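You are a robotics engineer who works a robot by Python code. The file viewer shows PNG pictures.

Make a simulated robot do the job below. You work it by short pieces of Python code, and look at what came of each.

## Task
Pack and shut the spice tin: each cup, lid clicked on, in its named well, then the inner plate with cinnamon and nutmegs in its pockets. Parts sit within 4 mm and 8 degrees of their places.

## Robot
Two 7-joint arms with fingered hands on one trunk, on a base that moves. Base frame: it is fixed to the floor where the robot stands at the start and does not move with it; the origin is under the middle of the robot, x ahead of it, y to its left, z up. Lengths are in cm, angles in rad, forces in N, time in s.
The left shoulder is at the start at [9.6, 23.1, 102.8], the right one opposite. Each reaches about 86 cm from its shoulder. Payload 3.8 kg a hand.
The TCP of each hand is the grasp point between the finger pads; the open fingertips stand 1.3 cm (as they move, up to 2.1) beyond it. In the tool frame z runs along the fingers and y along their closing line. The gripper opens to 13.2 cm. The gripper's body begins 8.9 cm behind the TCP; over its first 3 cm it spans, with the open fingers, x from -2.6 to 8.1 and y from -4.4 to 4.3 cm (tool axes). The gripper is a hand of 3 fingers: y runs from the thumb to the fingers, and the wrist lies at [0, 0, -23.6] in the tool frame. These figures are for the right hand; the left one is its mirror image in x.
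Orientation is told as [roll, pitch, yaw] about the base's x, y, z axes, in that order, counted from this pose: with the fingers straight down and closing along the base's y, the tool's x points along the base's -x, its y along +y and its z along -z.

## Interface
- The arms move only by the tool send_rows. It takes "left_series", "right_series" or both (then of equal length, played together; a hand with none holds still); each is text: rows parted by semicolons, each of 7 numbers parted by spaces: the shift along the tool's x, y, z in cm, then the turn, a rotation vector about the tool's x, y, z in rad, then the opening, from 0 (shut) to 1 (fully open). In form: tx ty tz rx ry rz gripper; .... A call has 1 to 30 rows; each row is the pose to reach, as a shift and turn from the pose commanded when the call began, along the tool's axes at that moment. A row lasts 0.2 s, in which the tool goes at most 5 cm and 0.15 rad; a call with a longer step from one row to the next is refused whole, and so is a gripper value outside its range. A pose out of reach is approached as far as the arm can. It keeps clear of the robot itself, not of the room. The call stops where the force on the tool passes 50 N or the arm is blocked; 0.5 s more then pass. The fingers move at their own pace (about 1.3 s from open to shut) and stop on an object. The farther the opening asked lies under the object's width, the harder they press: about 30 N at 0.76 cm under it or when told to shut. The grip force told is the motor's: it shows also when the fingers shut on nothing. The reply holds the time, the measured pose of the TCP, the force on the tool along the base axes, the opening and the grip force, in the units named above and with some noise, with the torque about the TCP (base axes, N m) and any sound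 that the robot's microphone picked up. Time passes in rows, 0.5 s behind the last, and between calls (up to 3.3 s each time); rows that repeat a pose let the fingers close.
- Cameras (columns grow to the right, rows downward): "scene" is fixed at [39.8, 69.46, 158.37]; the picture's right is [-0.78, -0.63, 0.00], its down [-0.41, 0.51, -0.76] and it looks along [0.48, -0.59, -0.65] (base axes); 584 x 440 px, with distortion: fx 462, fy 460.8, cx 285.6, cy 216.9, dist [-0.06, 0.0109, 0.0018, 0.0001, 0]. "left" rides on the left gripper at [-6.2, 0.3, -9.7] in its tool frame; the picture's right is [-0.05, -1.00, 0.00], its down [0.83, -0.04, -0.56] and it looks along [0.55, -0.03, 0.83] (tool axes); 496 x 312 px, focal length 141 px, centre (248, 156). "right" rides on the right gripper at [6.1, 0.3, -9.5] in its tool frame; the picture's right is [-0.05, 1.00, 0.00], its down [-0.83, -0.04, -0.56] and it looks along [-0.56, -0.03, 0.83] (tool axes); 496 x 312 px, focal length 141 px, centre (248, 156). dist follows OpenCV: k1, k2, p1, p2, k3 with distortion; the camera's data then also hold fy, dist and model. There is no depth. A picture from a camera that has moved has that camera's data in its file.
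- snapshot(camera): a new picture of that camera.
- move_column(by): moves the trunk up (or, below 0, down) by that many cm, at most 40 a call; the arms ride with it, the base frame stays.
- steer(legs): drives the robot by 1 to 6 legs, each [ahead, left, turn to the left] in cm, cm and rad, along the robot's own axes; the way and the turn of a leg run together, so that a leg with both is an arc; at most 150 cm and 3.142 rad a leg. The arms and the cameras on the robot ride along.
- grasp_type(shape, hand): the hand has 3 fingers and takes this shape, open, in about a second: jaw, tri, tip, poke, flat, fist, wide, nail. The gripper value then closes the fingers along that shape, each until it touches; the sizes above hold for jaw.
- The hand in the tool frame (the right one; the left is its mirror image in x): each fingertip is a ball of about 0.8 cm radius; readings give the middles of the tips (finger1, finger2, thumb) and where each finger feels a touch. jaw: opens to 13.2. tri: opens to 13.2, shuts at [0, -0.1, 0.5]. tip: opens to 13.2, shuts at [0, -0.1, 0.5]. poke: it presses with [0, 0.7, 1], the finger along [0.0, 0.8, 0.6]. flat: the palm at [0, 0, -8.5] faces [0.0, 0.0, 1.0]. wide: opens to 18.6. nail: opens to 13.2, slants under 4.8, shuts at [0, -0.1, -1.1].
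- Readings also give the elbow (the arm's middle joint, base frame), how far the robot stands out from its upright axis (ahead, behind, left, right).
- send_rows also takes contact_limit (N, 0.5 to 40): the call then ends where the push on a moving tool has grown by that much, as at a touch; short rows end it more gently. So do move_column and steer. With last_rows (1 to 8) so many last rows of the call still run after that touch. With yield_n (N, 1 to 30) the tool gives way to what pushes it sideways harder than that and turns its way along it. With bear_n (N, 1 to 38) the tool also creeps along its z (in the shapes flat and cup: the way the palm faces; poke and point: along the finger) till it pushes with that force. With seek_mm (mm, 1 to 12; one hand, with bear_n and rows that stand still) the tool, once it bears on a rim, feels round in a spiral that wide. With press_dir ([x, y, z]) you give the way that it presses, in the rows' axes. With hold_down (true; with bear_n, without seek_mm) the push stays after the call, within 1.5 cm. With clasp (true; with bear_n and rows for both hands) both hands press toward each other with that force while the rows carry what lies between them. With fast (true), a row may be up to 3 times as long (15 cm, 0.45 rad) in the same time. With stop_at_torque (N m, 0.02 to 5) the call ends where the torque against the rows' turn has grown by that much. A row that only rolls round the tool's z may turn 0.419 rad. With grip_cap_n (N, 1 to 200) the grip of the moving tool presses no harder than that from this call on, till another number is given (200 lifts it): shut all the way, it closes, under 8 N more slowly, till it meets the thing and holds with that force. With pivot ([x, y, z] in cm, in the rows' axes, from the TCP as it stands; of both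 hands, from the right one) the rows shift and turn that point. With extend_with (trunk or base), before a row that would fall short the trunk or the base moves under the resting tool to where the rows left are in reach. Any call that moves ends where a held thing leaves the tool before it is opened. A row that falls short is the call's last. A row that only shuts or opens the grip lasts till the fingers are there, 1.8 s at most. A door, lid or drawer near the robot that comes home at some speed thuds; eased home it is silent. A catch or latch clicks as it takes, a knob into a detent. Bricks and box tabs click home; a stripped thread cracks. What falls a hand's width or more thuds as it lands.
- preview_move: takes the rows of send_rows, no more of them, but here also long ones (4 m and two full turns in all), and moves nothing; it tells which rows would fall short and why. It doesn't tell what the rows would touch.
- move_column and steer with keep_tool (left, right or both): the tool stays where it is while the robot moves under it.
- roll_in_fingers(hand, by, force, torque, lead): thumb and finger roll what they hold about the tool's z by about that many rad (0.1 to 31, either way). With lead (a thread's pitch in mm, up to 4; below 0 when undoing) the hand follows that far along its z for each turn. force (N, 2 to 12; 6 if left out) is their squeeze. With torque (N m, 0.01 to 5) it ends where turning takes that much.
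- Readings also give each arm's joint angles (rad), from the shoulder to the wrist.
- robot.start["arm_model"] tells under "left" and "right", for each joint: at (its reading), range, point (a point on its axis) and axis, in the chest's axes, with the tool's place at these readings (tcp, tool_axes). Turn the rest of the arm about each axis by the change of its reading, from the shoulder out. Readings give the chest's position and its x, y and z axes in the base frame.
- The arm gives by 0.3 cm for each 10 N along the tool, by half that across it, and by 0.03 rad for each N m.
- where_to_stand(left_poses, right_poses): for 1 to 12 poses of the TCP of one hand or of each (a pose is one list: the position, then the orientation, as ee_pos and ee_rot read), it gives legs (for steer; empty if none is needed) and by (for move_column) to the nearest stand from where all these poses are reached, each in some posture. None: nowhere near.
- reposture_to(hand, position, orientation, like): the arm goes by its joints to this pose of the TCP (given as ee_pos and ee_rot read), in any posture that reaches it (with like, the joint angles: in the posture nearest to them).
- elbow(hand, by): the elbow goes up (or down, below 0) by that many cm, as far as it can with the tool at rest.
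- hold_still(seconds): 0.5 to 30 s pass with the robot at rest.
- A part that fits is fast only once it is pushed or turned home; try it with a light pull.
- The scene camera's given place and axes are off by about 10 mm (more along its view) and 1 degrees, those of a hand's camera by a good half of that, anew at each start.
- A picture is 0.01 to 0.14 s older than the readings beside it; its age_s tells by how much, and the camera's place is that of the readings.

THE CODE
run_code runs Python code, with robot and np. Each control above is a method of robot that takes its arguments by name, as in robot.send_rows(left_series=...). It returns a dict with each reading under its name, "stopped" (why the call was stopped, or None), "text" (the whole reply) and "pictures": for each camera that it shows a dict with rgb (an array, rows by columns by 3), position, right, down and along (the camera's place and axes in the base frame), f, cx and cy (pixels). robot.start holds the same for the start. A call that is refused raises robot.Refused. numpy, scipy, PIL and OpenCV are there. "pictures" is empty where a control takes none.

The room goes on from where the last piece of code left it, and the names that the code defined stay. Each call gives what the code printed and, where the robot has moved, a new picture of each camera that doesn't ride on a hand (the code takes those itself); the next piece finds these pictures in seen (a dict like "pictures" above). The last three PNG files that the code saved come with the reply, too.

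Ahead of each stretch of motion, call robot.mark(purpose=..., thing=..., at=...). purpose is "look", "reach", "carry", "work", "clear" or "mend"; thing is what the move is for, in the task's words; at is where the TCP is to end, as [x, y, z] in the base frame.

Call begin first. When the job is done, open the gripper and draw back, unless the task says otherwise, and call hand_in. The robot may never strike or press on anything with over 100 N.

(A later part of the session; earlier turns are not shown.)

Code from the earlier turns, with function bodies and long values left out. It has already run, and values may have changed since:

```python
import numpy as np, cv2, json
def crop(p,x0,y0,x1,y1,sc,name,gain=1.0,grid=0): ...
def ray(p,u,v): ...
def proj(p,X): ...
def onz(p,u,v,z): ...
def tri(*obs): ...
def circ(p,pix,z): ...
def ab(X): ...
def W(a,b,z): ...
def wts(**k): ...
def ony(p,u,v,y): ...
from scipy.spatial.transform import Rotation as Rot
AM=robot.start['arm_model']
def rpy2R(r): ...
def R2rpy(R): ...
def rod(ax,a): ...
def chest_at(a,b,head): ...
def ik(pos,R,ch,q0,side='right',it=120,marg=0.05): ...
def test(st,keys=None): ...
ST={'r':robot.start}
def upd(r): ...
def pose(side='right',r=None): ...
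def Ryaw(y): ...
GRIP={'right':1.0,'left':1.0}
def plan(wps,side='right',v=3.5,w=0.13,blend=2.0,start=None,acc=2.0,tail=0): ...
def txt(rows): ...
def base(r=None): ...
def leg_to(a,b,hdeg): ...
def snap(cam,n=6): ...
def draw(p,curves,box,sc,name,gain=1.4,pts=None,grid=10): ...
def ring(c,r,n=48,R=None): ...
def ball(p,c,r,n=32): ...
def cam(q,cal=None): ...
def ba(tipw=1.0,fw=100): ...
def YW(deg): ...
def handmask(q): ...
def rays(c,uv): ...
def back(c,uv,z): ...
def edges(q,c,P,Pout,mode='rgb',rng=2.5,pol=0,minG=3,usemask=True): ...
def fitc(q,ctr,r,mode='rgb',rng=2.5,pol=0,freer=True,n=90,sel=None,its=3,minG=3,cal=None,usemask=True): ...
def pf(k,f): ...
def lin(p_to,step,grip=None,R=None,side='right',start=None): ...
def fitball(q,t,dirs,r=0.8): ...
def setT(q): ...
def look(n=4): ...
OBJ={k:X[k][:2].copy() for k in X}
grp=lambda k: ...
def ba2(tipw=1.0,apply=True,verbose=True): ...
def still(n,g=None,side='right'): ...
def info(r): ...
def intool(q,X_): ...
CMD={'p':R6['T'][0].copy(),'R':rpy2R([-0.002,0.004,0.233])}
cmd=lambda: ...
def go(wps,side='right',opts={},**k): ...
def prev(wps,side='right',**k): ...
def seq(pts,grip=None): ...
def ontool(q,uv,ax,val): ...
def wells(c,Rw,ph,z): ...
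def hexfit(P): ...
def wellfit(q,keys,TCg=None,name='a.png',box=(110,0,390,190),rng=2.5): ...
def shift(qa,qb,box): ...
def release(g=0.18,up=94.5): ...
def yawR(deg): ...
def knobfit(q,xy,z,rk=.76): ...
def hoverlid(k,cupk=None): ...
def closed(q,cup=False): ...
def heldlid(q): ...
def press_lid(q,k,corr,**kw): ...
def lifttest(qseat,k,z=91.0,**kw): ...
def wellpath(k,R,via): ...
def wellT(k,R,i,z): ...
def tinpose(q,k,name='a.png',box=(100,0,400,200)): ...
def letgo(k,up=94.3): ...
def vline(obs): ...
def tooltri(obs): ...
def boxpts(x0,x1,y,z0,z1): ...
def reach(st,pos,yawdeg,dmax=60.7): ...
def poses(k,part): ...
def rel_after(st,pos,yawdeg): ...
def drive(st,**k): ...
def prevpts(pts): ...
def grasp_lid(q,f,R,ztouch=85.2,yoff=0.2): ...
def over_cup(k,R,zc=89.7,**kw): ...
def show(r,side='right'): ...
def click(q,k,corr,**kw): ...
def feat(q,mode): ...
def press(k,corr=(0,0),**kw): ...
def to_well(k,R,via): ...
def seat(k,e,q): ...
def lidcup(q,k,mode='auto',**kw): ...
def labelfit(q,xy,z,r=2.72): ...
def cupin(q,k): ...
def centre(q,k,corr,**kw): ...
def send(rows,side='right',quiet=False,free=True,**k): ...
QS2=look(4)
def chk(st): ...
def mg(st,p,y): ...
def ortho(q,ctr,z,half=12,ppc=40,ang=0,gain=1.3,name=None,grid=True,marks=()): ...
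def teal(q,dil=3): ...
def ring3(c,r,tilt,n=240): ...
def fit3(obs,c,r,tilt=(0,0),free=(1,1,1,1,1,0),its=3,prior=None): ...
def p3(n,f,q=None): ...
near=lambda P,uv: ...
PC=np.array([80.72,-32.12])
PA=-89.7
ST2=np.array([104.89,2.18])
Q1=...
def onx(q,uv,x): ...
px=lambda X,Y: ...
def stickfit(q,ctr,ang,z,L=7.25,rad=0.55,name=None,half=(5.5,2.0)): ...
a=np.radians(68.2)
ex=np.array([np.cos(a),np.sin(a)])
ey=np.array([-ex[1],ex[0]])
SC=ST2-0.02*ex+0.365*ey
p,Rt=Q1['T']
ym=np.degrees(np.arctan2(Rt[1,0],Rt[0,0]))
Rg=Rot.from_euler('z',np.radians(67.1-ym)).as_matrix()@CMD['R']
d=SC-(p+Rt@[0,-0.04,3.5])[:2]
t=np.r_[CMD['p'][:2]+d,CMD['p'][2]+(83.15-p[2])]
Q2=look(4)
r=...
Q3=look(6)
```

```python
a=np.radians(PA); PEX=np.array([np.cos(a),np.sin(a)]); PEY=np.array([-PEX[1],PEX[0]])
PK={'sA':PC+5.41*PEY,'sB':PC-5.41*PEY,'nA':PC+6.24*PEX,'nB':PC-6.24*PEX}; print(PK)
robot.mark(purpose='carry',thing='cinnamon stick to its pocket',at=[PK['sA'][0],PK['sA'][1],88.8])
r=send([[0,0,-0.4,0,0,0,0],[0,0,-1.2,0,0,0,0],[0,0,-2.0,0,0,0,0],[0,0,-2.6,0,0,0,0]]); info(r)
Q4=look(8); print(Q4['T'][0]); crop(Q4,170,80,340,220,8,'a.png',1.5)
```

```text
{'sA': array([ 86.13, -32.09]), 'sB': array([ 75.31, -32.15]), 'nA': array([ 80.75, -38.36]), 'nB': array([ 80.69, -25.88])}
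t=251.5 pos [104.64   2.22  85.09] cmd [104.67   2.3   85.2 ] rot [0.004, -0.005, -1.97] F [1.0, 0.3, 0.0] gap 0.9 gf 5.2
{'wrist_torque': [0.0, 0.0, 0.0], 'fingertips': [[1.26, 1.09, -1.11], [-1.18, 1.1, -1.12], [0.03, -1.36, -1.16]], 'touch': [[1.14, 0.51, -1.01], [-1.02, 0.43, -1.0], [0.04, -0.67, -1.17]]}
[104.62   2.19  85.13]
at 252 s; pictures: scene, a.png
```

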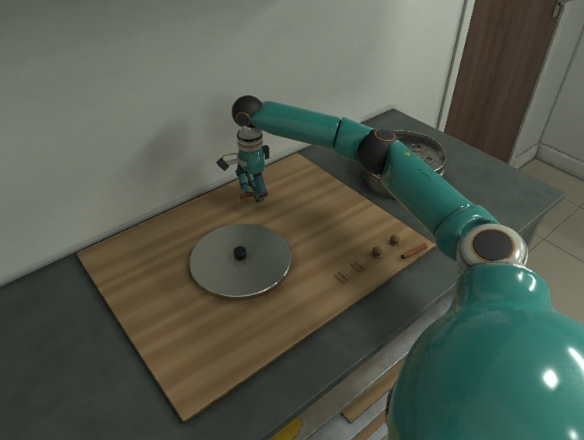

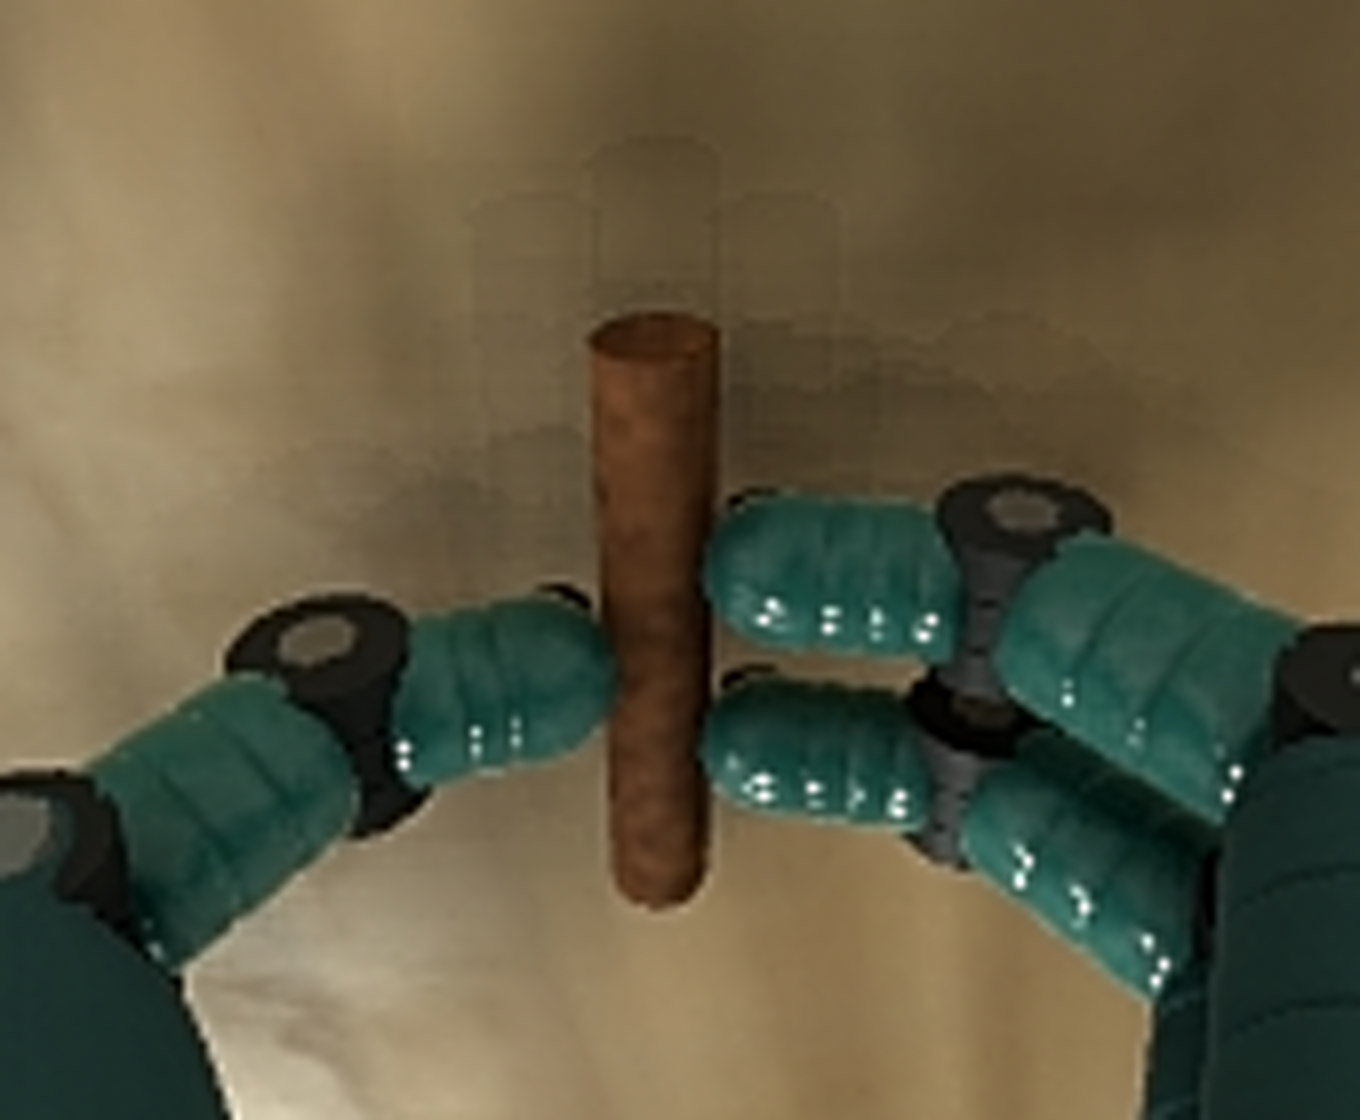

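```python
def stickpose(q,zt=-0.64,name=None):
    """held stick in the tool frame: centre x,y and angle"""
    p,Rt=q['T']; c0=p+Rt@[0,0,zt]; ang=np.degrees(np.arctan2(Rt[1,0],Rt[0,0])); ppc=50
    im=ortho(q,c0,c0[2],(6,1.5),ppc,ang,1.0,grid=False)[...,::-1].astype(float)
    red=(im[...,0]-im[...,1])/(im.sum(2)+20)*3
    xs=np.arange(-6,6,1/ppc); ys=np.arange(1.5,-1.5,-1/ppc); out=[]
    for x in (2.4,2.8,-2.9,-2.6,-0.9,0.9):
        pr=red[:,np.abs(xs-x)<0.12].mean(1); th_=0.5*(np.median(pr[np.abs(ys+0.0)<0.3])+np.percentile(pr,25)); m=(pr>th_)&(np.abs(ys)<0.95); out.append((x,-ys[m].mean(),m.sum()/ppc))
    pr=red[np.abs(ys-0.1)<0.15].mean(0); th_=0.5*(np.median(pr[np.abs(xs)<3])+np.median(pr[np.abs(xs)>4.7])); m=pr>th_; xl,xr=xs[m].min(),xs[m].max()
    h=9.5+zt; xl=6.1+(xl-6.1)*(h-0.55)/h; xr=6.1+(xr-6.1)*(h+0.55)/h
    o=np.array(out); k=np.polyfit(o[:4,0],o[:4,1],1)
    print('stick ends %.2f %.2f  centre x %.2f y %.2f ang %.1f'%(xl,xr,(xl+xr)/2,k[1],np.degrees(k[0])),o[:,1:].round(2).T.tolist())
    if name: ortho(q,c0,c0[2],(6,2.5),100,ang,1.6,name)
    return np.array([(xl+xr)/2,k[1],zt]),np.degrees(k[0])
SO,sa=stickpose(Q4,name='b.png')
R=yawR(PA); tg=np.r_[PK['sA'],91.5]-R@[SO[0],SO[1],0]
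p=CMD['p'].copy()
wp=[(p+[-1.5,-2.5,5.0],yawR(-110),0,2.0),((93,-19,94.2),yawR(-98),0,2.8),(tg+[0.8,1.6,2.3],R,0,2.5),(tg,R,0,1.0)]
rr=prev(wp,v=2.8)
if 'every row is in reach' in rr['text']:
    r=go(wp,v=2.8,tail=1); info(r); print(r['right_joint angles'])
    Q5=look(10); SO2,sa2=stickpose(Q5); ortho(Q5,PK['sA'],88.7,(8,7),75,PA+180,1.6,'a.png')
```

```text
stick ends -3.64 3.51  centre x -0.06 y -0.16 ang 1.4 [[-0.11, -0.09, -0.23, -0.23, -0.12, -0.32], [1.2, 1.2, 1.2, 1.24, 1.14, 1.26]]
21 rows: every row is in reach
t=256.4 pos [ 86.19 -32.07  91.4 ] cmd [ 86.23 -32.05  91.44] rot [0.004, -0.004, -1.568] F [0.0, -0.1, 0.2] gap 0.85 gf 4.8
{'wrist_torque': [0.0, -0.01, 0.03], 'fingertips': [[1.26, 1.09, -1.11], [-1.18, 1.1, -1.12], [0.03, -1.36, -1.16]], 'touch': [[1.2, 0.49, -1.02], [-1.13, 0.42, -1.0], [-0.03, -0.68, -1.12]]}
[1.649, 1.963, -1.119, 1.075, 1.838, -1.691, -0.218]
stick ends -3.75 3.49  centre x -0.13 y -0.17 ang 1.6 [[-0.11, -0.09, -0.24, -0.26, -0.13, -0.28], [1.2, 1.2, 1.18, 1.26, 1.2, 1.14]]
at 256 s; pictures: scene, b.png, a.png
```

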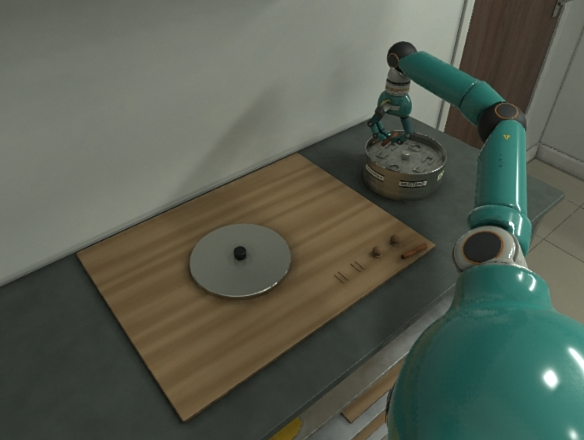

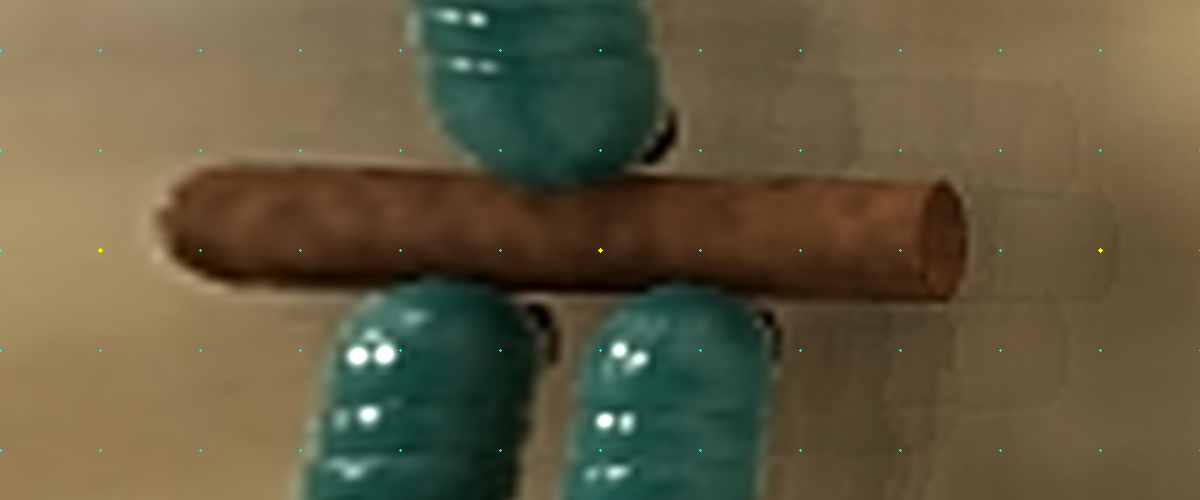

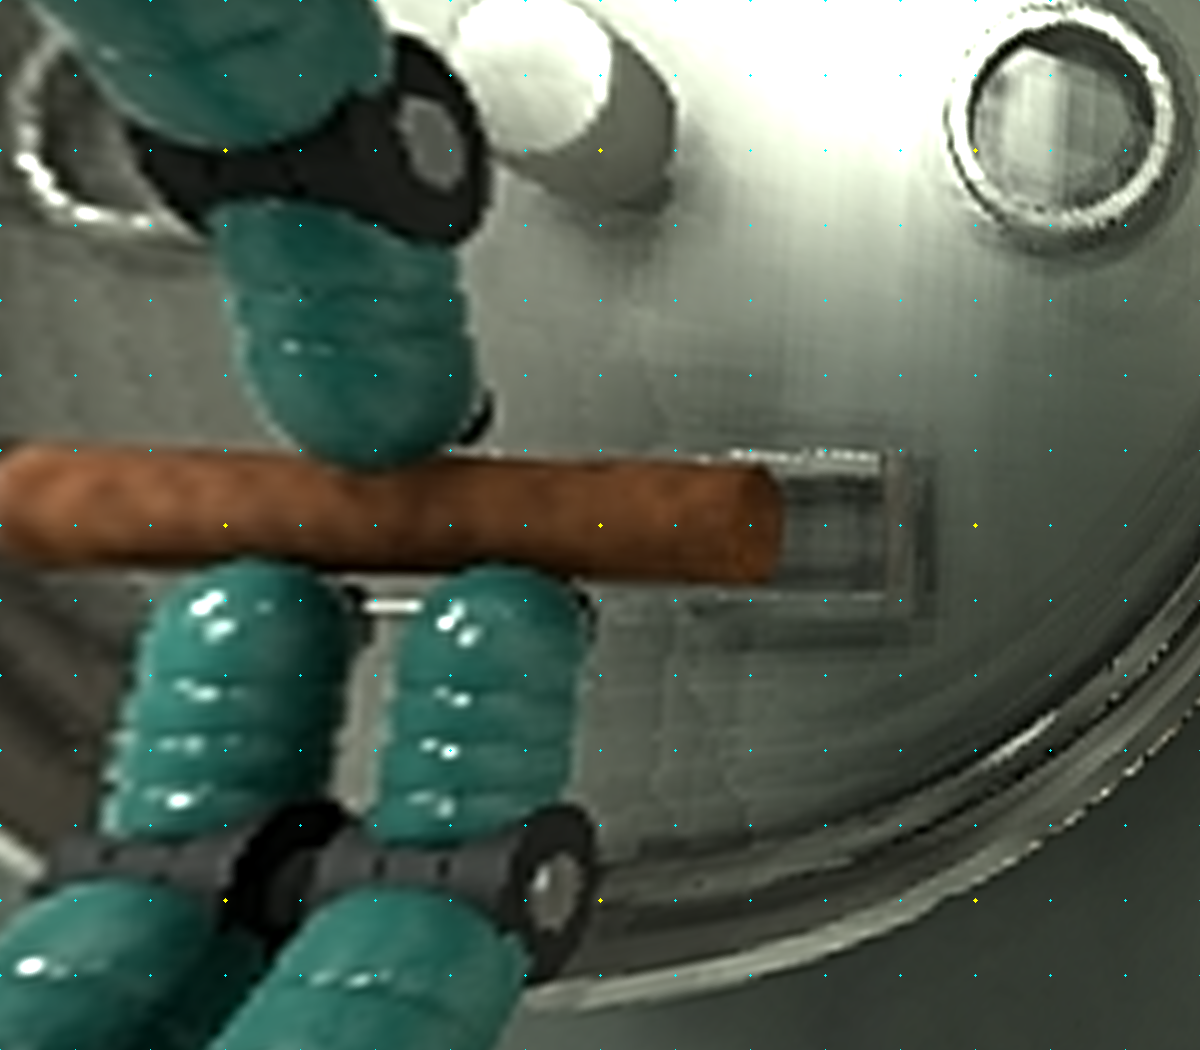

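```python
p,Rt=Q5['T']; SO=np.array([-0.09,-0.165,-0.64])
pk=PK['sA']+0.06*PEY+0.02*PEX; e=pk-(p+Rt@[SO[0],SO[1],2.5])[:2]; print(e,p)
Rn=Rot.from_euler('z',np.radians(1.8)).as_matrix()@CMD['R']; c=CMD['p']+np.r_[e,0]; dz=CMD['p'][2]-p[2]
r=go([([c[0],c[1],89.7+dz],Rn,0)],v=0.7,acc=1.2)
Q6=look(10); SO2,sa2=stickpose(Q6); print(Q6['T'][0]); ortho(Q6,PK['sA'],88.8,(8,7),75,PA+180,1.6,'a.png');
```

```text
[0.18 0.11] [ 86.16 -32.12  91.42]
t=257.6 pos [ 86.53 -31.95  89.66] cmd [ 86.45 -31.94  89.7 ] rot [-0.001, 0.0, -1.54] F [0.3, -0.4, -0.6] gap 0.78 gf 5.1
stick ends -3.60 3.49  centre x -0.06 y -0.17 ang 2.1 [[-0.09, -0.07, -0.27, -0.28, -0.15, -0.28], [1.24, 1.24, 1.16, 1.26, 1.08, 1.14]]
[ 86.45 -31.98  89.72]
at 258 s; pictures: scene, a.png
```

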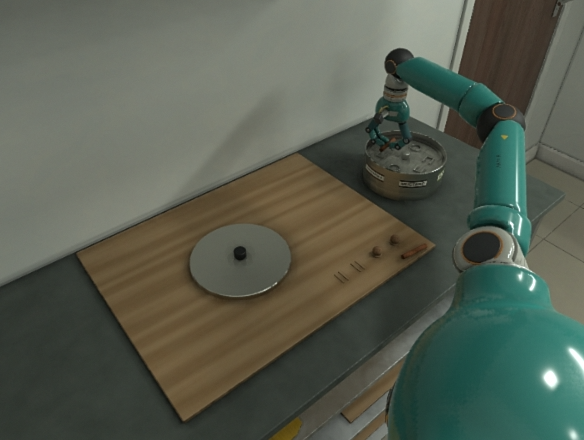

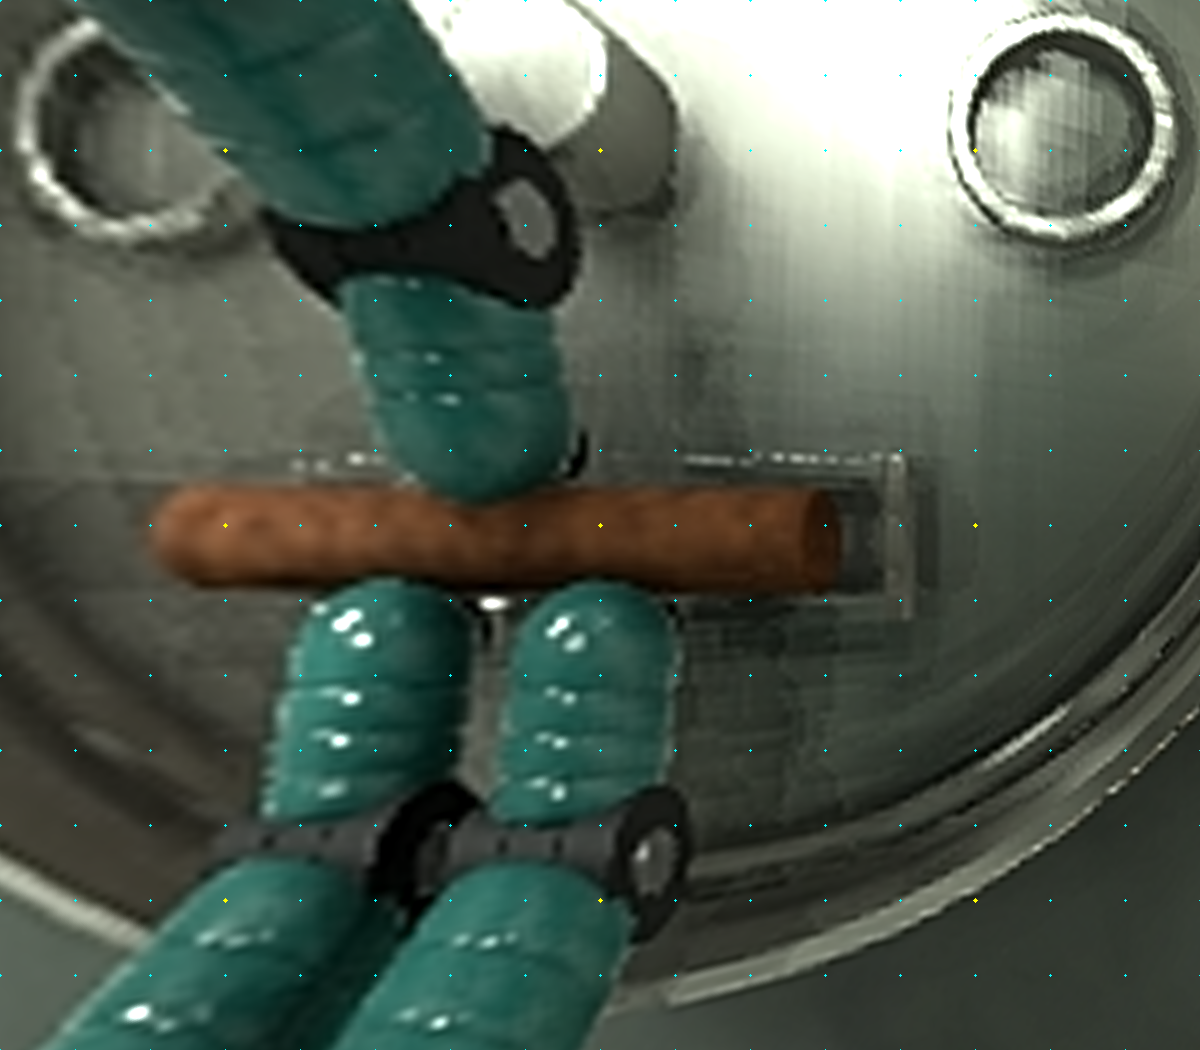

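```python
c=CMD['p']+[-0.1,-0.03,0]; dz=CMD['p'][2]-Q6['T'][0][2]
r=send(seq([([c[0],c[1],89.2+dz],None,0.25),([c[0],c[1],88.3+dz],None,0.12)]),contact_limit=2.5); info(r)
Q7=look(6); SO2,sa2=stickpose(Q7); print(Q7['T'][0]); ortho(Q7,PK['sA'],88.9,(8,7),75,PA+180,1.6,'a.png');
```

```text
t=260.4 pos [ 86.34 -31.88  88.62] cmd [ 86.35 -31.97  88.62] rot [-0.001, -0.002, -1.54] F [0.6, 0.1, 0.8] gap 0.77 gf 5.0
   | stopped in row 11 (right hand): the force on the tool changed by as much as was asked; the commanded pose now lies on the row's line, as far along as the tool got
{'wrist_torque': [-0.02, 0.02, -0.02], 'fingertips': [[1.26, 1.09, -1.11], [-1.21, 0.94, -1.08], [0.03, -1.36, -1.16]], 'touch': [[1.21, 0.48, -0.99], [-1.18, 0.53, -0.84], [-0.01, -0.72, -0.98]]}
stick ends -3.58 3.49  centre x -0.05 y -0.19 ang 2.3 [[-0.11, -0.06, -0.3, -0.29, -0.15, -0.25], [1.28, 1.26, 1.26, 1.32, 1.04, 1.12]]
[ 86.32 -31.91  88.66]
at 260 s; pictures: scene, a.png
```

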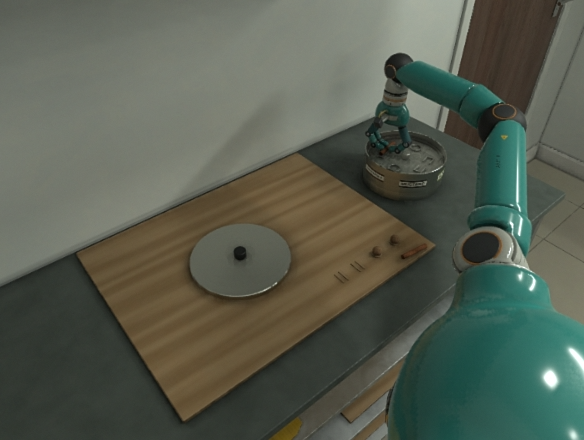

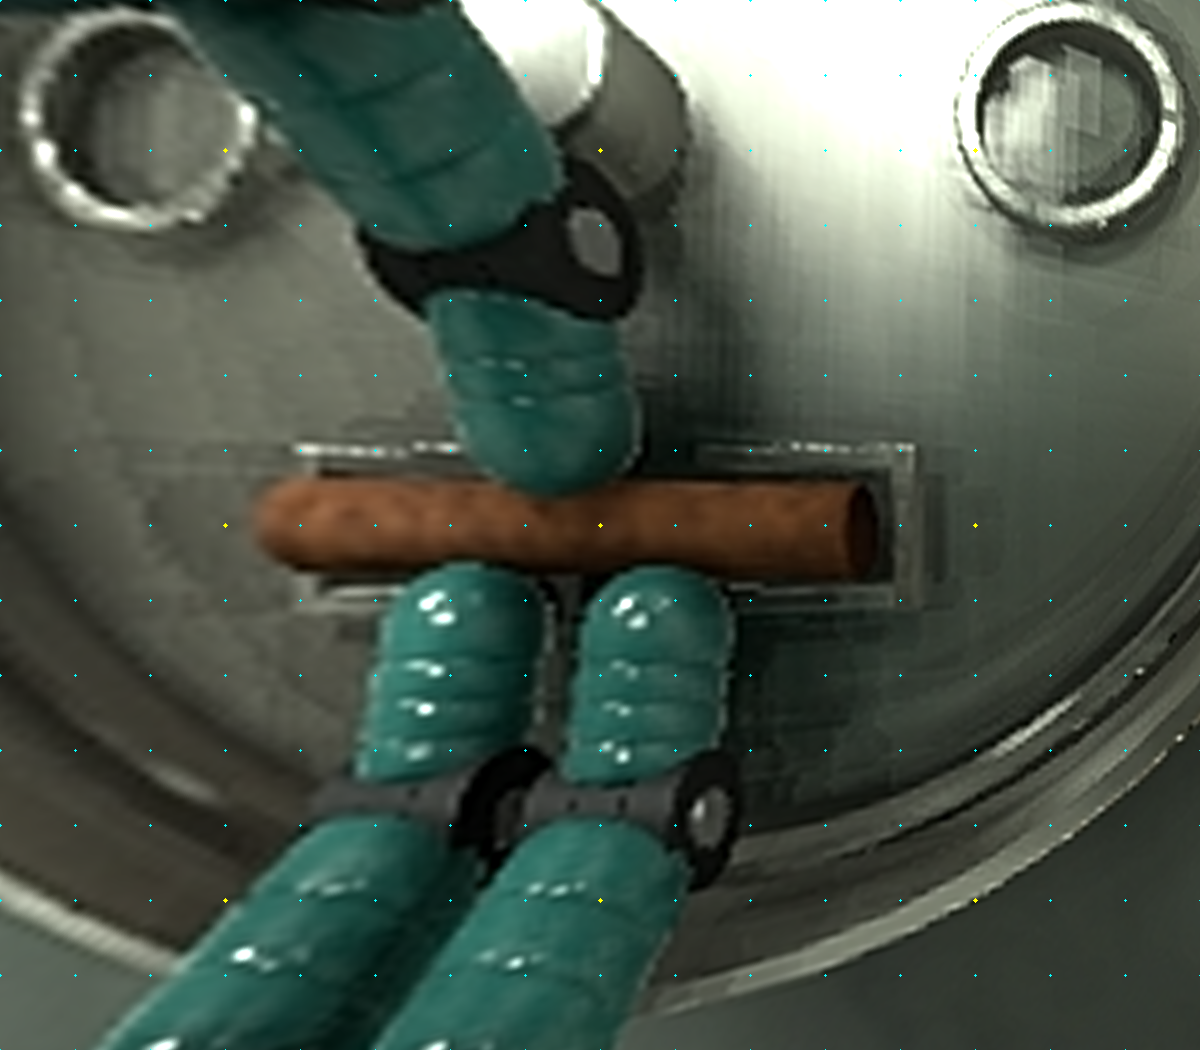

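```python
robot.mark(purpose='clear',thing='cinnamon stick in its pocket',at=[CMD['p'][0],CMD['p'][1],93.5])
r=send([[0,0,-0.08,0,0,0,0.118]]*3); info(r)
Q8=look(3); ortho(Q8,PK['sA'],88.9,(8,3.5),75,PA+180,1.6,'b.png')
tc=r.get('right_touch')
if r['right_finger_gap']>1.3:
    c=CMD['p'].copy(); r=go([([c[0],c[1],90.3],None,0.118,0.8),([c[0],c[1],93.6],None,0.17)],v=2.0,acc=1.5,tail=1)
    Q9=look(8); ortho(Q9,PC,88.85,(11,11),50,PA+180,1.6,'a.png')
```

```text
t=262.1 pos [ 86.56 -31.95  88.66] cmd [ 86.35 -31.97  88.7 ] rot [-0.001, 0.0, -1.538] F [2.82, -0.22, 1.2] gap 1.4 gf 0.1
{'mean force': [2.82, -0.22, 1.2], 'wrist_torque': [0.01, 0.08, 0.04], 'fingertips': [[1.22, 1.38, -1.17], [-1.19, 1.4, -1.13], [0.08, -1.68, -1.32]], 'touch': [[1.16, 4.88, -2.11], None, [-0.03, -4.58, -1.49]]}
t=263.5 pos [ 86.26 -31.99  93.56] cmd [ 86.32 -31.98  93.59] rot [0.001, 0.0, -1.538] F [0.5, -0.4, 0.3] gap 2.17 gf 0.1
at 264 s; pictures: scene, b.png, a.png
```

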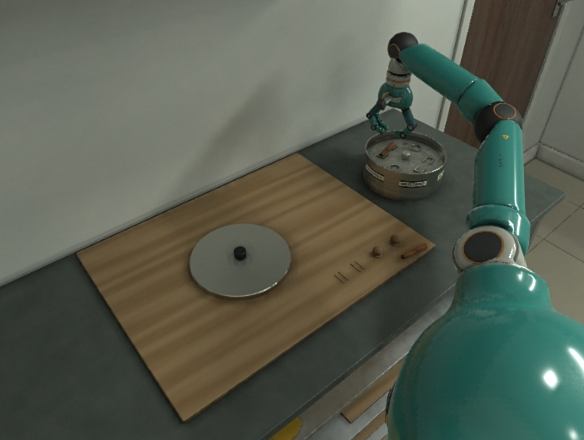

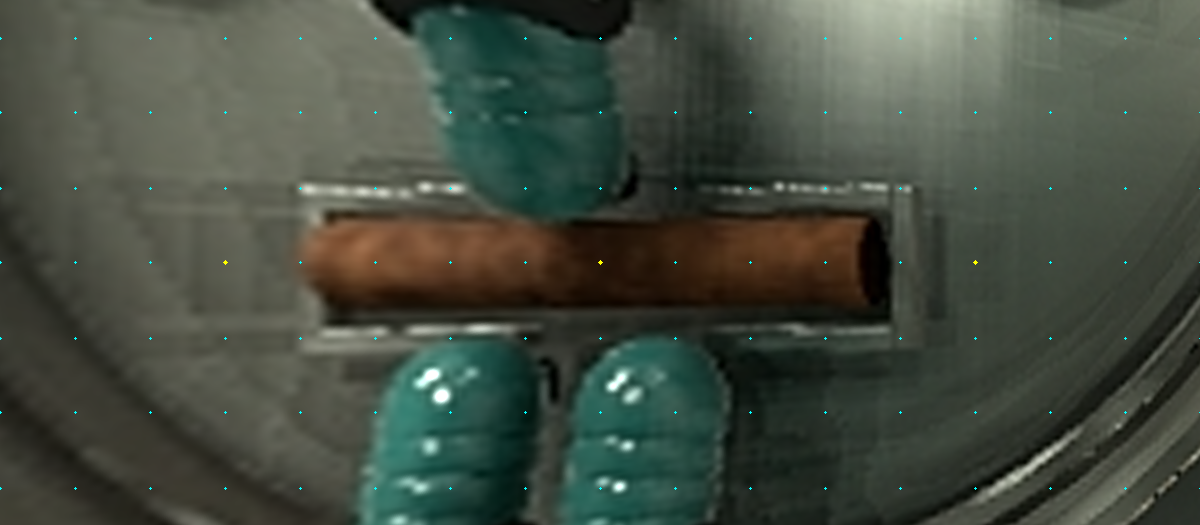

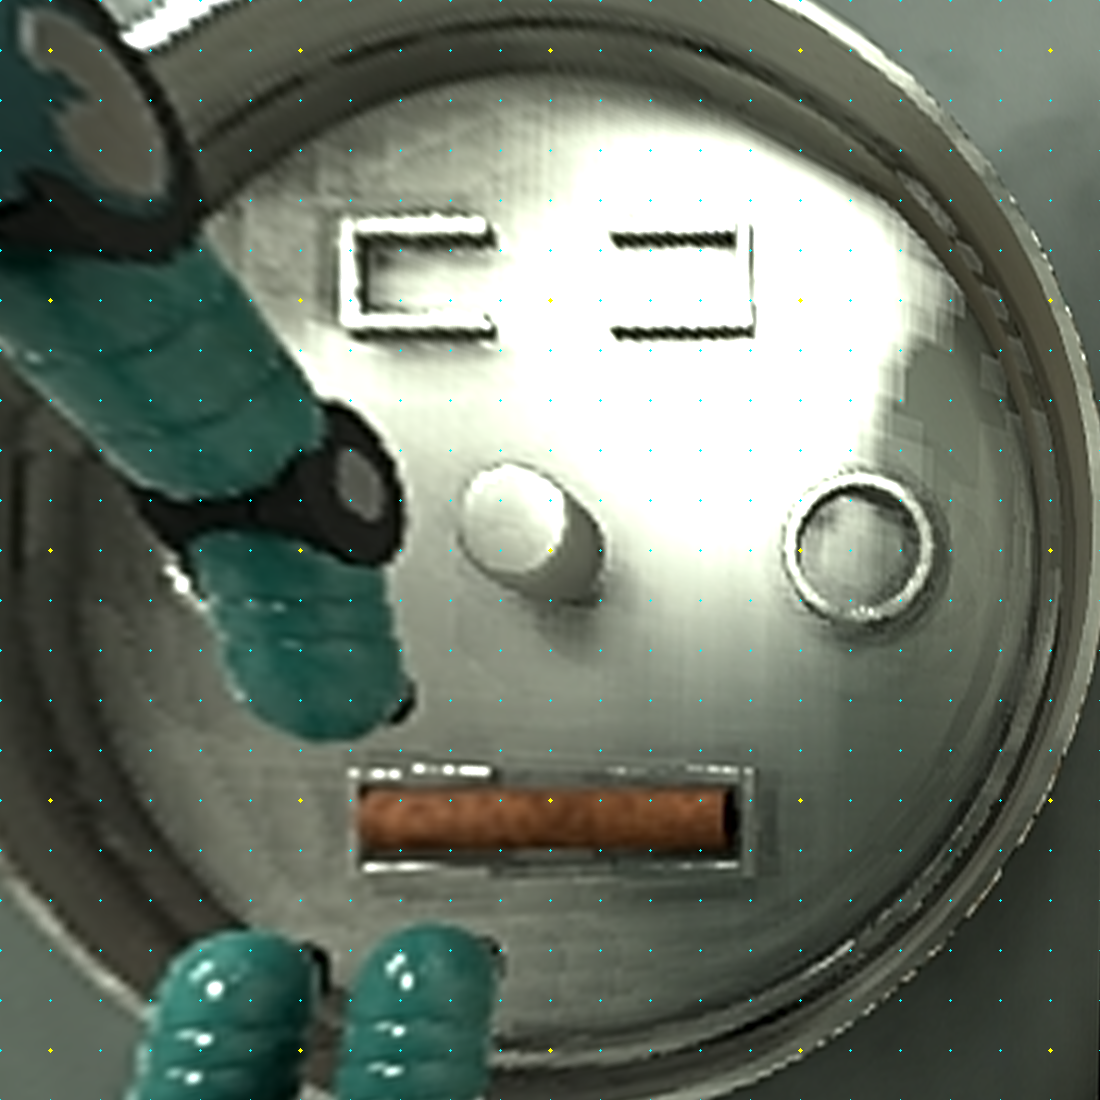

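```python
S=snap('scene',16); SS1=S
ortho(S,(66.5,-4),83.4,(8,9),55,0,1.8,'a.png',marks=[ring(np.r_[OBJ['nut1'],0],1.1,40),ring(np.r_[OBJ['nut2'],0],1.1,40)])
T_=[('s1',[64.3,-6.5,82.7],-112),('s1^',[64.3,-6.5,92],-112),('sB',[75.3,-32.1,88.7],-90),('n1',[69.3,-6.8,84.4],-70),('n2',[70.6,-1,84.4],-70),('nA',[80.75,-38.4,89.9],-90),('nA^',[80.75,-38.4,94],-90),('big',[93.2,19.5,85.5],-10),('big^',[92,17,91],-10),('tin^',[81,-32,96],-50)]
for st in [(26.5,29.5,4),(26.5,30.5,4),(26.8,30.5,3),(26.5,31,5)]:
    print(st,[(n,mg(st,p,y)) for n,p,y in T_])
```

```text
Traceback (most recent call last):
  File "code128", line 5, in <module>
    print(st,[(n,mg(st,p,y)) for n,p,y in T_])
                 ~~^^^^^^^^
  File "code102", line 5, in mg
    q,e,er=ik(np.array(p,float),yawR(y),ch,qn,it=80,marg=m)
           ~~^^^^^^^^^^^^^^^^^^^^^^^^^^^^^^^^^^^^^^^^^^^^^^
  File "code10", line 24, in ik
    x,Rt,P_,A_=fk(q,side,True)
               ~~^^^^^^^^^^^^^
TypeError: 'dict' object is not callable
at 264 s; pictures: a.png
```

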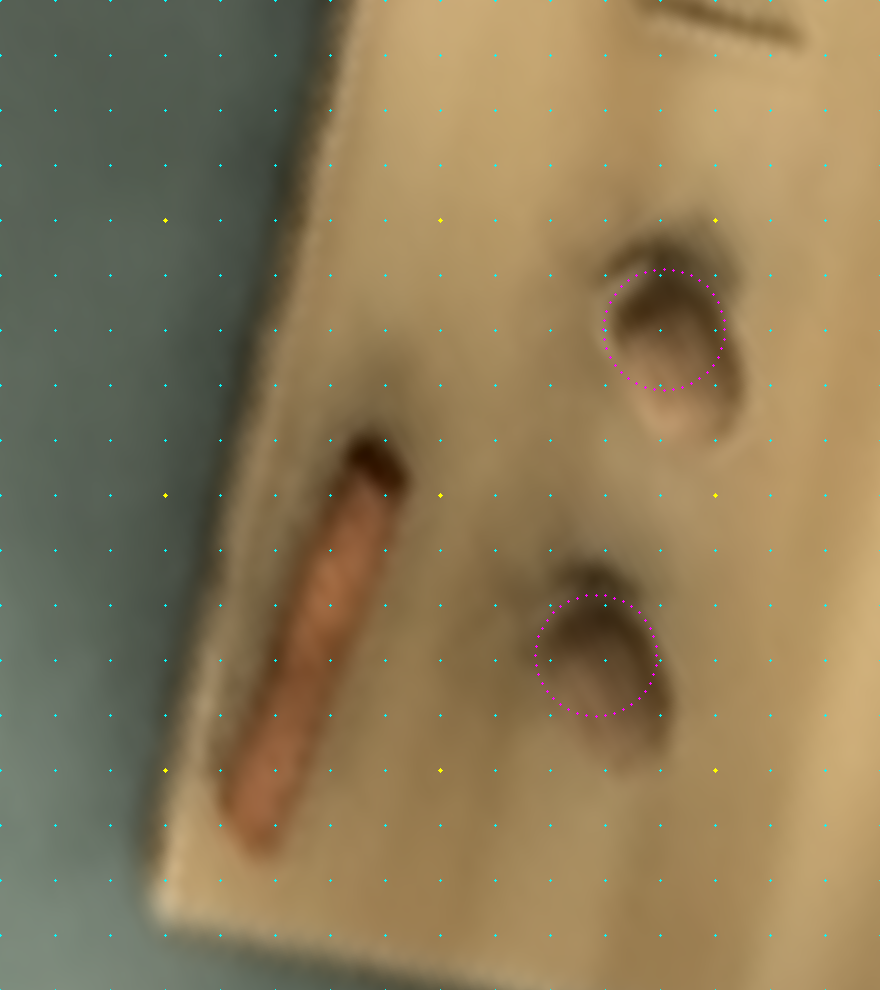

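```python
def fk(q,side='right',full=False):
    M=AM[side]; R_=np.eye(3); t_=np.zeros(3); P_=[];A_=[]
    for j in range(7):
        p_=R_@np.array(M['point'][j])+t_; a_=R_@np.array(M['axis'][j]); a_/=np.linalg.norm(a_); P_.append(p_);A_.append(a_)
        Rj=Rot.from_rotvec(a_*(q[j]-M['at'][j])).as_matrix(); R_=Rj@R_; t_=Rj@(t_-p_)+p_
    x=R_@np.array(M['tcp'])+t_; Rt=R_@np.array(M['tool_axes']).T
    return (x,Rt,np.array(P_),np.array(A_)) if full else (x,Rt)
r=ST['r']; x,Rt=fk(r['right_joint angles']); print(np.array(r['chest position'])+np.array(r['chest axes']).T@x, r['right_ee_pos'])
for st in [(26.5,29.5,4),(26.5,30.5,4),(26.8,30.5,3),(26.5,31,5)]:
    print(st,[(n,mg(st,p,y)) for n,p,y in T_])
crop(QS2,140,110,370,220,6,'a.png',1.5)
p3_=lambda X,Y:(X/3-0.33,Y/3-0.33)
print('f1 DIP',onx(QS2,p3_(897,420),2.1),'PIP',onx(QS2,p3_(1005,490),2.2),'th DIP',onx(QS2,p3_(648,472),0.9),'PIP',onx(QS2,p3_(531,545),1.05))
```

```text
[ 86.32 -31.93  93.49] [86.26, -31.99, 93.56]
(26.5, 29.5, 4) [('s1', '27.0/0.03'), ('s1^', '29.6/0.10'), ('sB', '49.4/0.20'), ('n1', '32.1/0.20'), ('n2', '32.9/0.20'), ('nA', '57.7/0.20'), ('nA^', '58.6/0.20'), ('big', '59.1/0.20'), ('big^', '58.0/0.20'), ('tin^', '55.5/0.20')]
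(26.5, 30.5, 4) [('s1', '27.0/0.10'), ('s1^', '29.6/0.10'), ('sB', '49.9/0.20'), ('n1', '32.1/0.20'), ('n2', '32.7/0.20'), ('nA', '58.2/0.20'), ('nA^', '59.1/0.20'), ('big', '58.5/0.20'), ('big^', '57.5/0.20'), ('tin^', '55.9/0.20')]
(26.8, 30.5, 3) [('s1', '27.1/0.10'), ('s1^', '29.7/0.10'), ('sB', '49.9/0.20'), ('n1', '32.2/0.20'), ('n2', '32.8/0.20'), ('nA', '58.2/0.20'), ('nA^', '59.1/0.20'), ('big', '58.7/0.20'), ('big^', '57.7/0.20'), ('tin^', '55.9/0.20')]
(26.5, 31, 5) [('s1', '26.6/0.03'), ('s1^', '29.3/0.10'), ('sB', '49.9/0.20'), ('n1', '31.7/0.20'), ('n2', '32.2/0.20'), ('nA', '58.2/0.20'), ('nA^', '59.1/0.20'), ('big', '57.8/0.20'), ('big^', '56.8/0.20'), ('tin^', '55.8/0.20')]
f1 DIP [[ 2.1   3.42 -1.27]] PIP [[ 2.2   4.5  -4.37]] th DIP [[ 0.9  -3.04 -1.39]] PIP [[ 1.05 -4.98 -4.2 ]]
at 264 s; pictures: a.png
```

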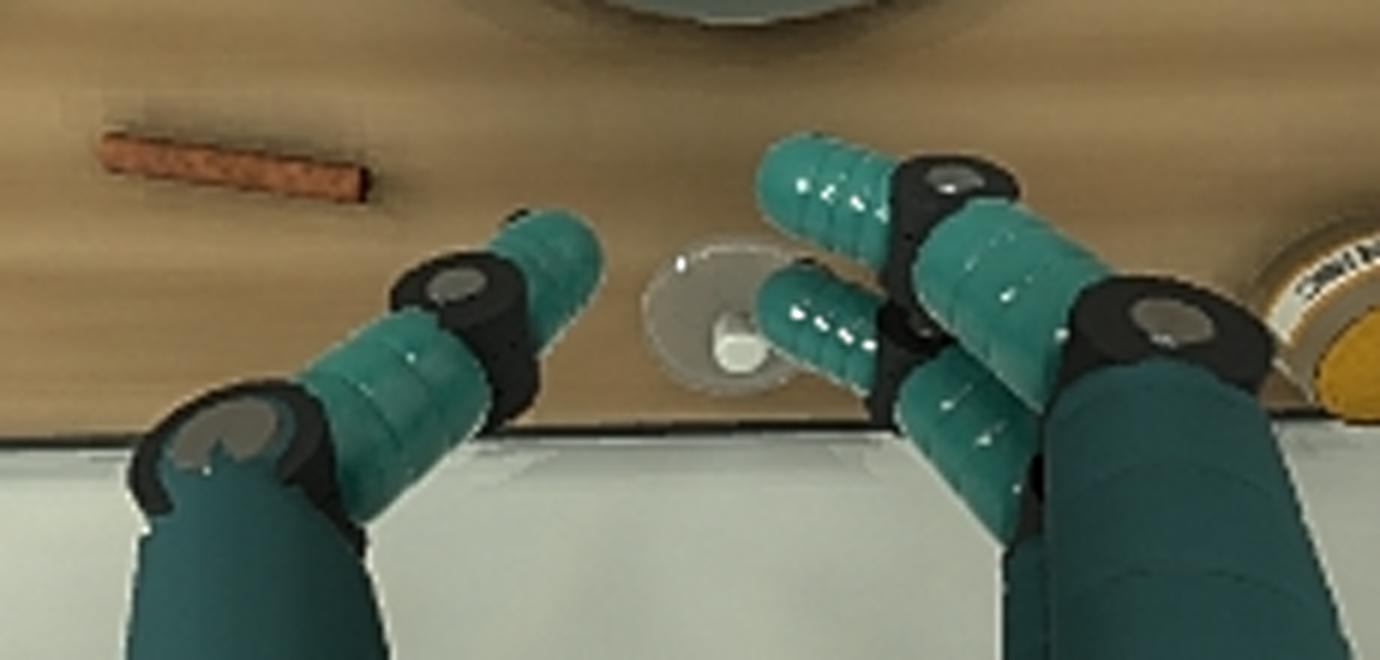

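```python
ST1=np.array([64.15,-6.7]); st=(26.5,30.5,3.5)
pos,yw=rel_after(st,(65.5,-6.7,92.5),-110); print(pos,yw)
robot.mark(purpose='reach',thing='second cinnamon stick',at=[ST1[0],ST1[1],84.3])
wp=[((82.5,-18,94),yawR(-90),0.17),(pos,yawR(yw),0.17)]
rr=prev(wp,v=3.2)
if 'every row is in reach' in rr['text']:
    r=go(wp,v=3.2); print(r['right_joint angles'],r['right_elbow'])
    QN0=look(6)
    if not r.get('short') and r['stopped'] is None:
        r=drive(st); print(r['right_joint angles'],r['right_elbow'])
        QN1=look(8); ortho(QN1,(66.5,-4),83.5,(8,9),55,0,1.6,'a.png'); crop(QN1,0,0,496,312,3,'b.png',1.4)
```

```text
[74.09  9.14 92.5 ] -90.67380189251436
16 rows: every row is in reach
t=267.2 pos [73.98  9.37 92.48] cmd [74.02  9.28 92.49] rot [0.001, -0.007, -1.582] F [0.4, -1.1, 0.2] gap 2.23 gf 0.1
[1.895, 1.641, -0.813, 2.306, 2.026, -1.773, 1.412] [66.48, -18.81, 108.93]
t=268.9 pos [65.72 -6.17 92.46] cmd [65.71 -6.34 92.47] rot [0.002, -0.003, -1.912] F [-0.2, 0.1, 0.0] gap 2.23 gf 0.2
leg [-0.25, -3.092, -0.337] base [26.68 30.25  3.63] pred [65.68 -6.75 92.49] [44.2, 28.6, 49.4, 57.9]
[1.892, 1.646, -0.812, 2.307, 2.026, -1.768, 1.408] [49.57, -30.01, 108.82]
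at 269 s; pictures: scene, a.png, b.png
```

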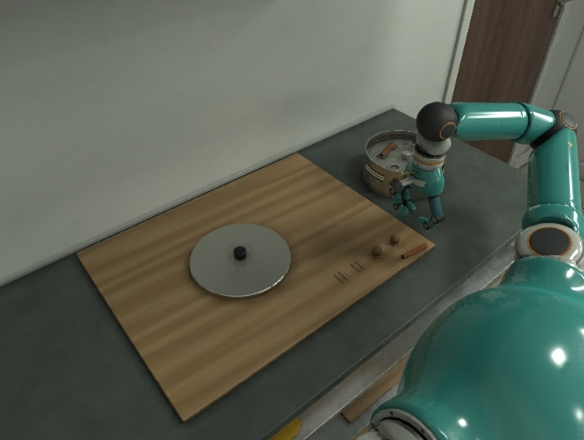

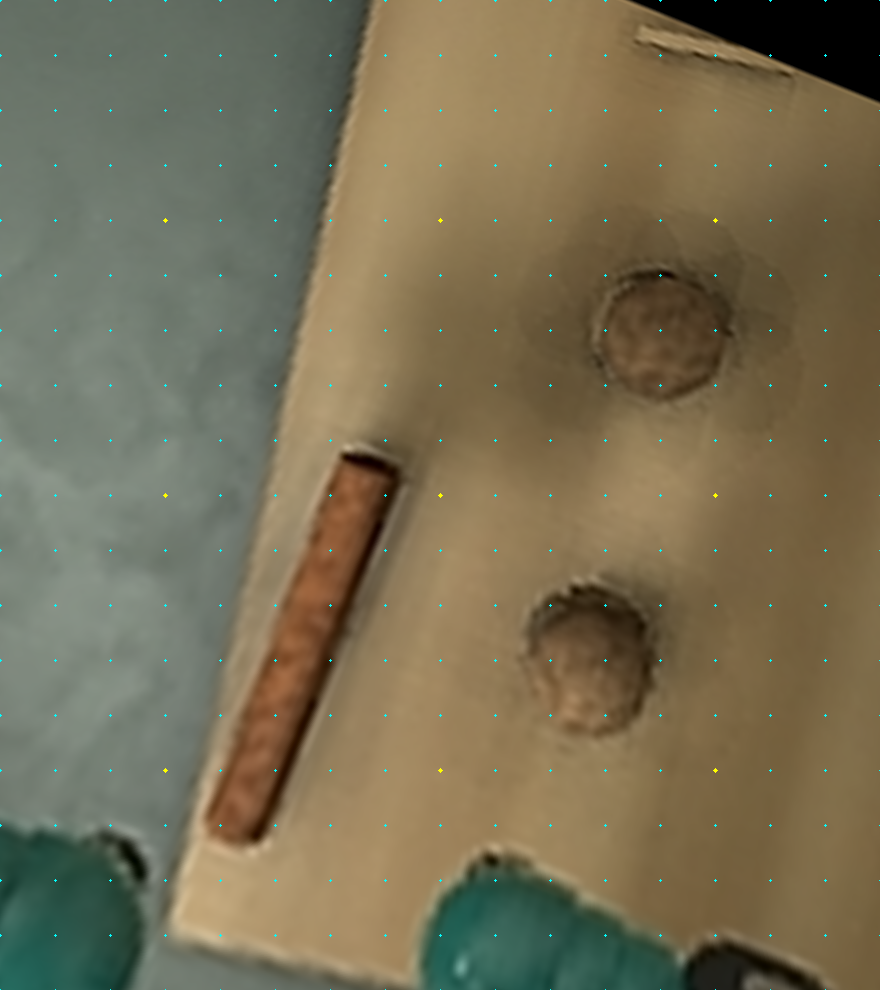

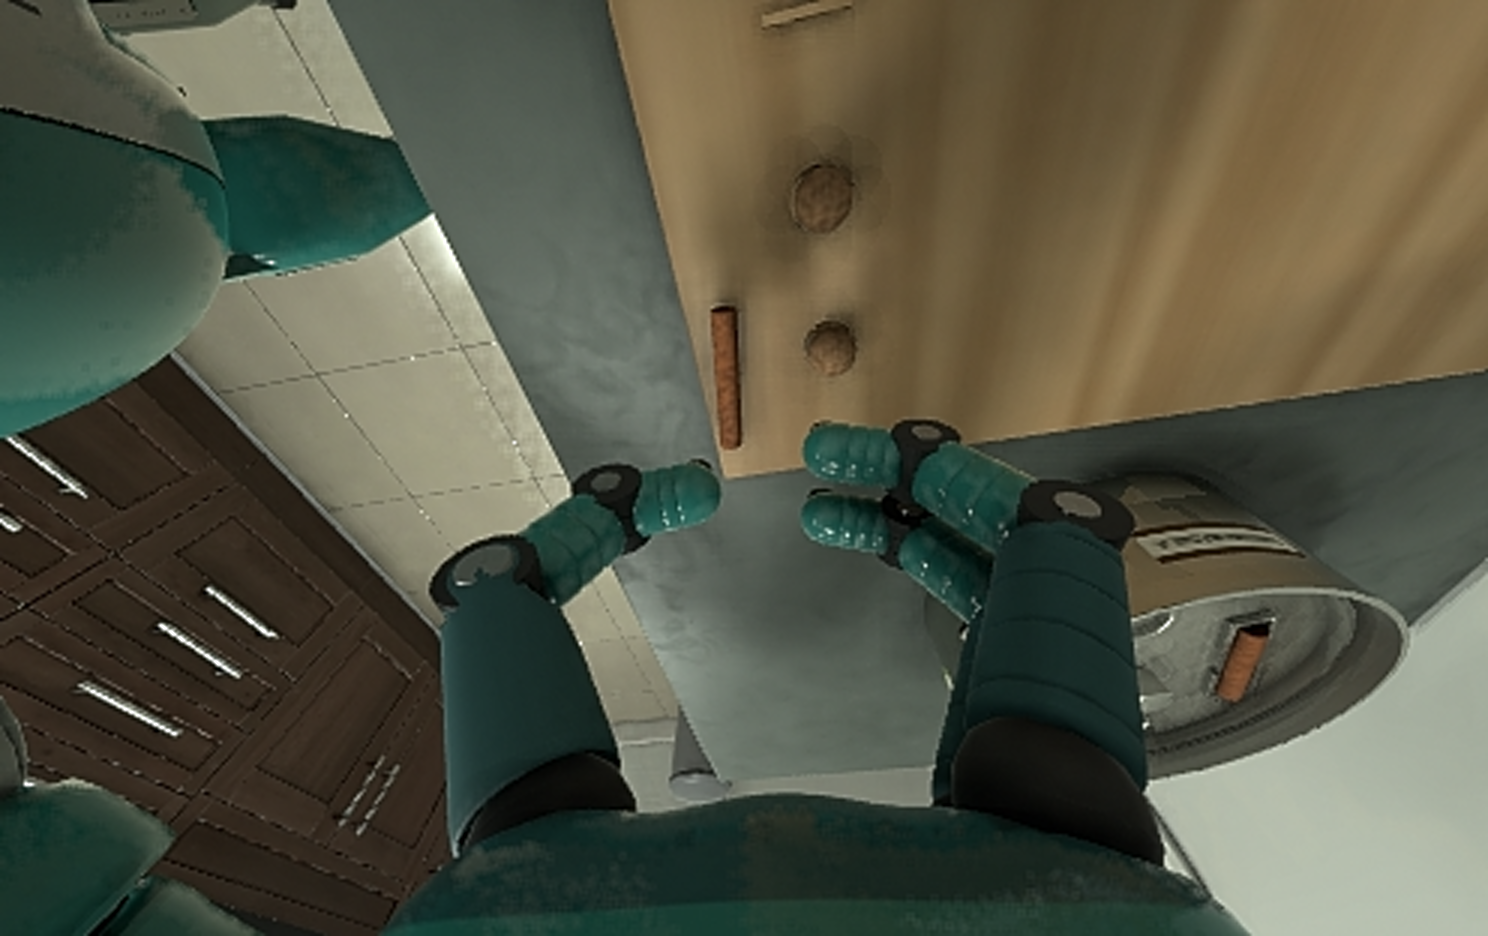

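```python
ST1=np.array([64.04,-6.68]); OBJ['nut1']=np.array([69.23,-6.9]); OBJ['nut2']=np.array([70.48,-1.06])
R=yawR(-110); dcm=CMD['p']-QN1['T'][0]; print(dcm)
wp=[(np.r_[ST1+[0.6,0.2],89.3]+dcm,R,0.155,0.7),(np.r_[ST1,86.3]+dcm,R,0.155,1.0)]
rr=prev(wp+[(np.r_[ST1,84.1]+dcm,R,0.155,1.0)])
if 'every row is in reach' in rr['text']:
    r=upd(robot.grasp_type(shape='jaw',hand='right')); GRIP['right']=0.155
    r=go(wp,acc=1.5,tail=1); info(r); print(r['right_joint angles'])
    Q1=look(8); print(Q1['T'][0]); crop(Q1,170,60,350,220,8,'b.png',1.5); ortho(Q1,ST1,83.37,(6,2.5),100,70,1.6,'a.png')
```

```text
[ 0.02 -0.14 -0.08]
12 rows: every row is in reach
t=272.6 pos [64.1  -6.54 86.3 ] cmd [64.08 -6.72 86.25] rot [0.002, -0.005, -1.912] F [-0.2, 0.2, 0.4] gap 1.99 gf 0.2
{'wrist_torque': [0.01, -0.01, 0.01], 'fingertips': [[1.16, 1.53, 0.45], [-1.25, 1.48, 0.49], [-0.01, -1.8, 0.3]]}
[1.733, 1.723, -0.859, 2.44, 1.899, -1.597, 1.398]
[64.05 -6.64 86.29]
at 273 s; pictures: scene, b.png, a.png
```

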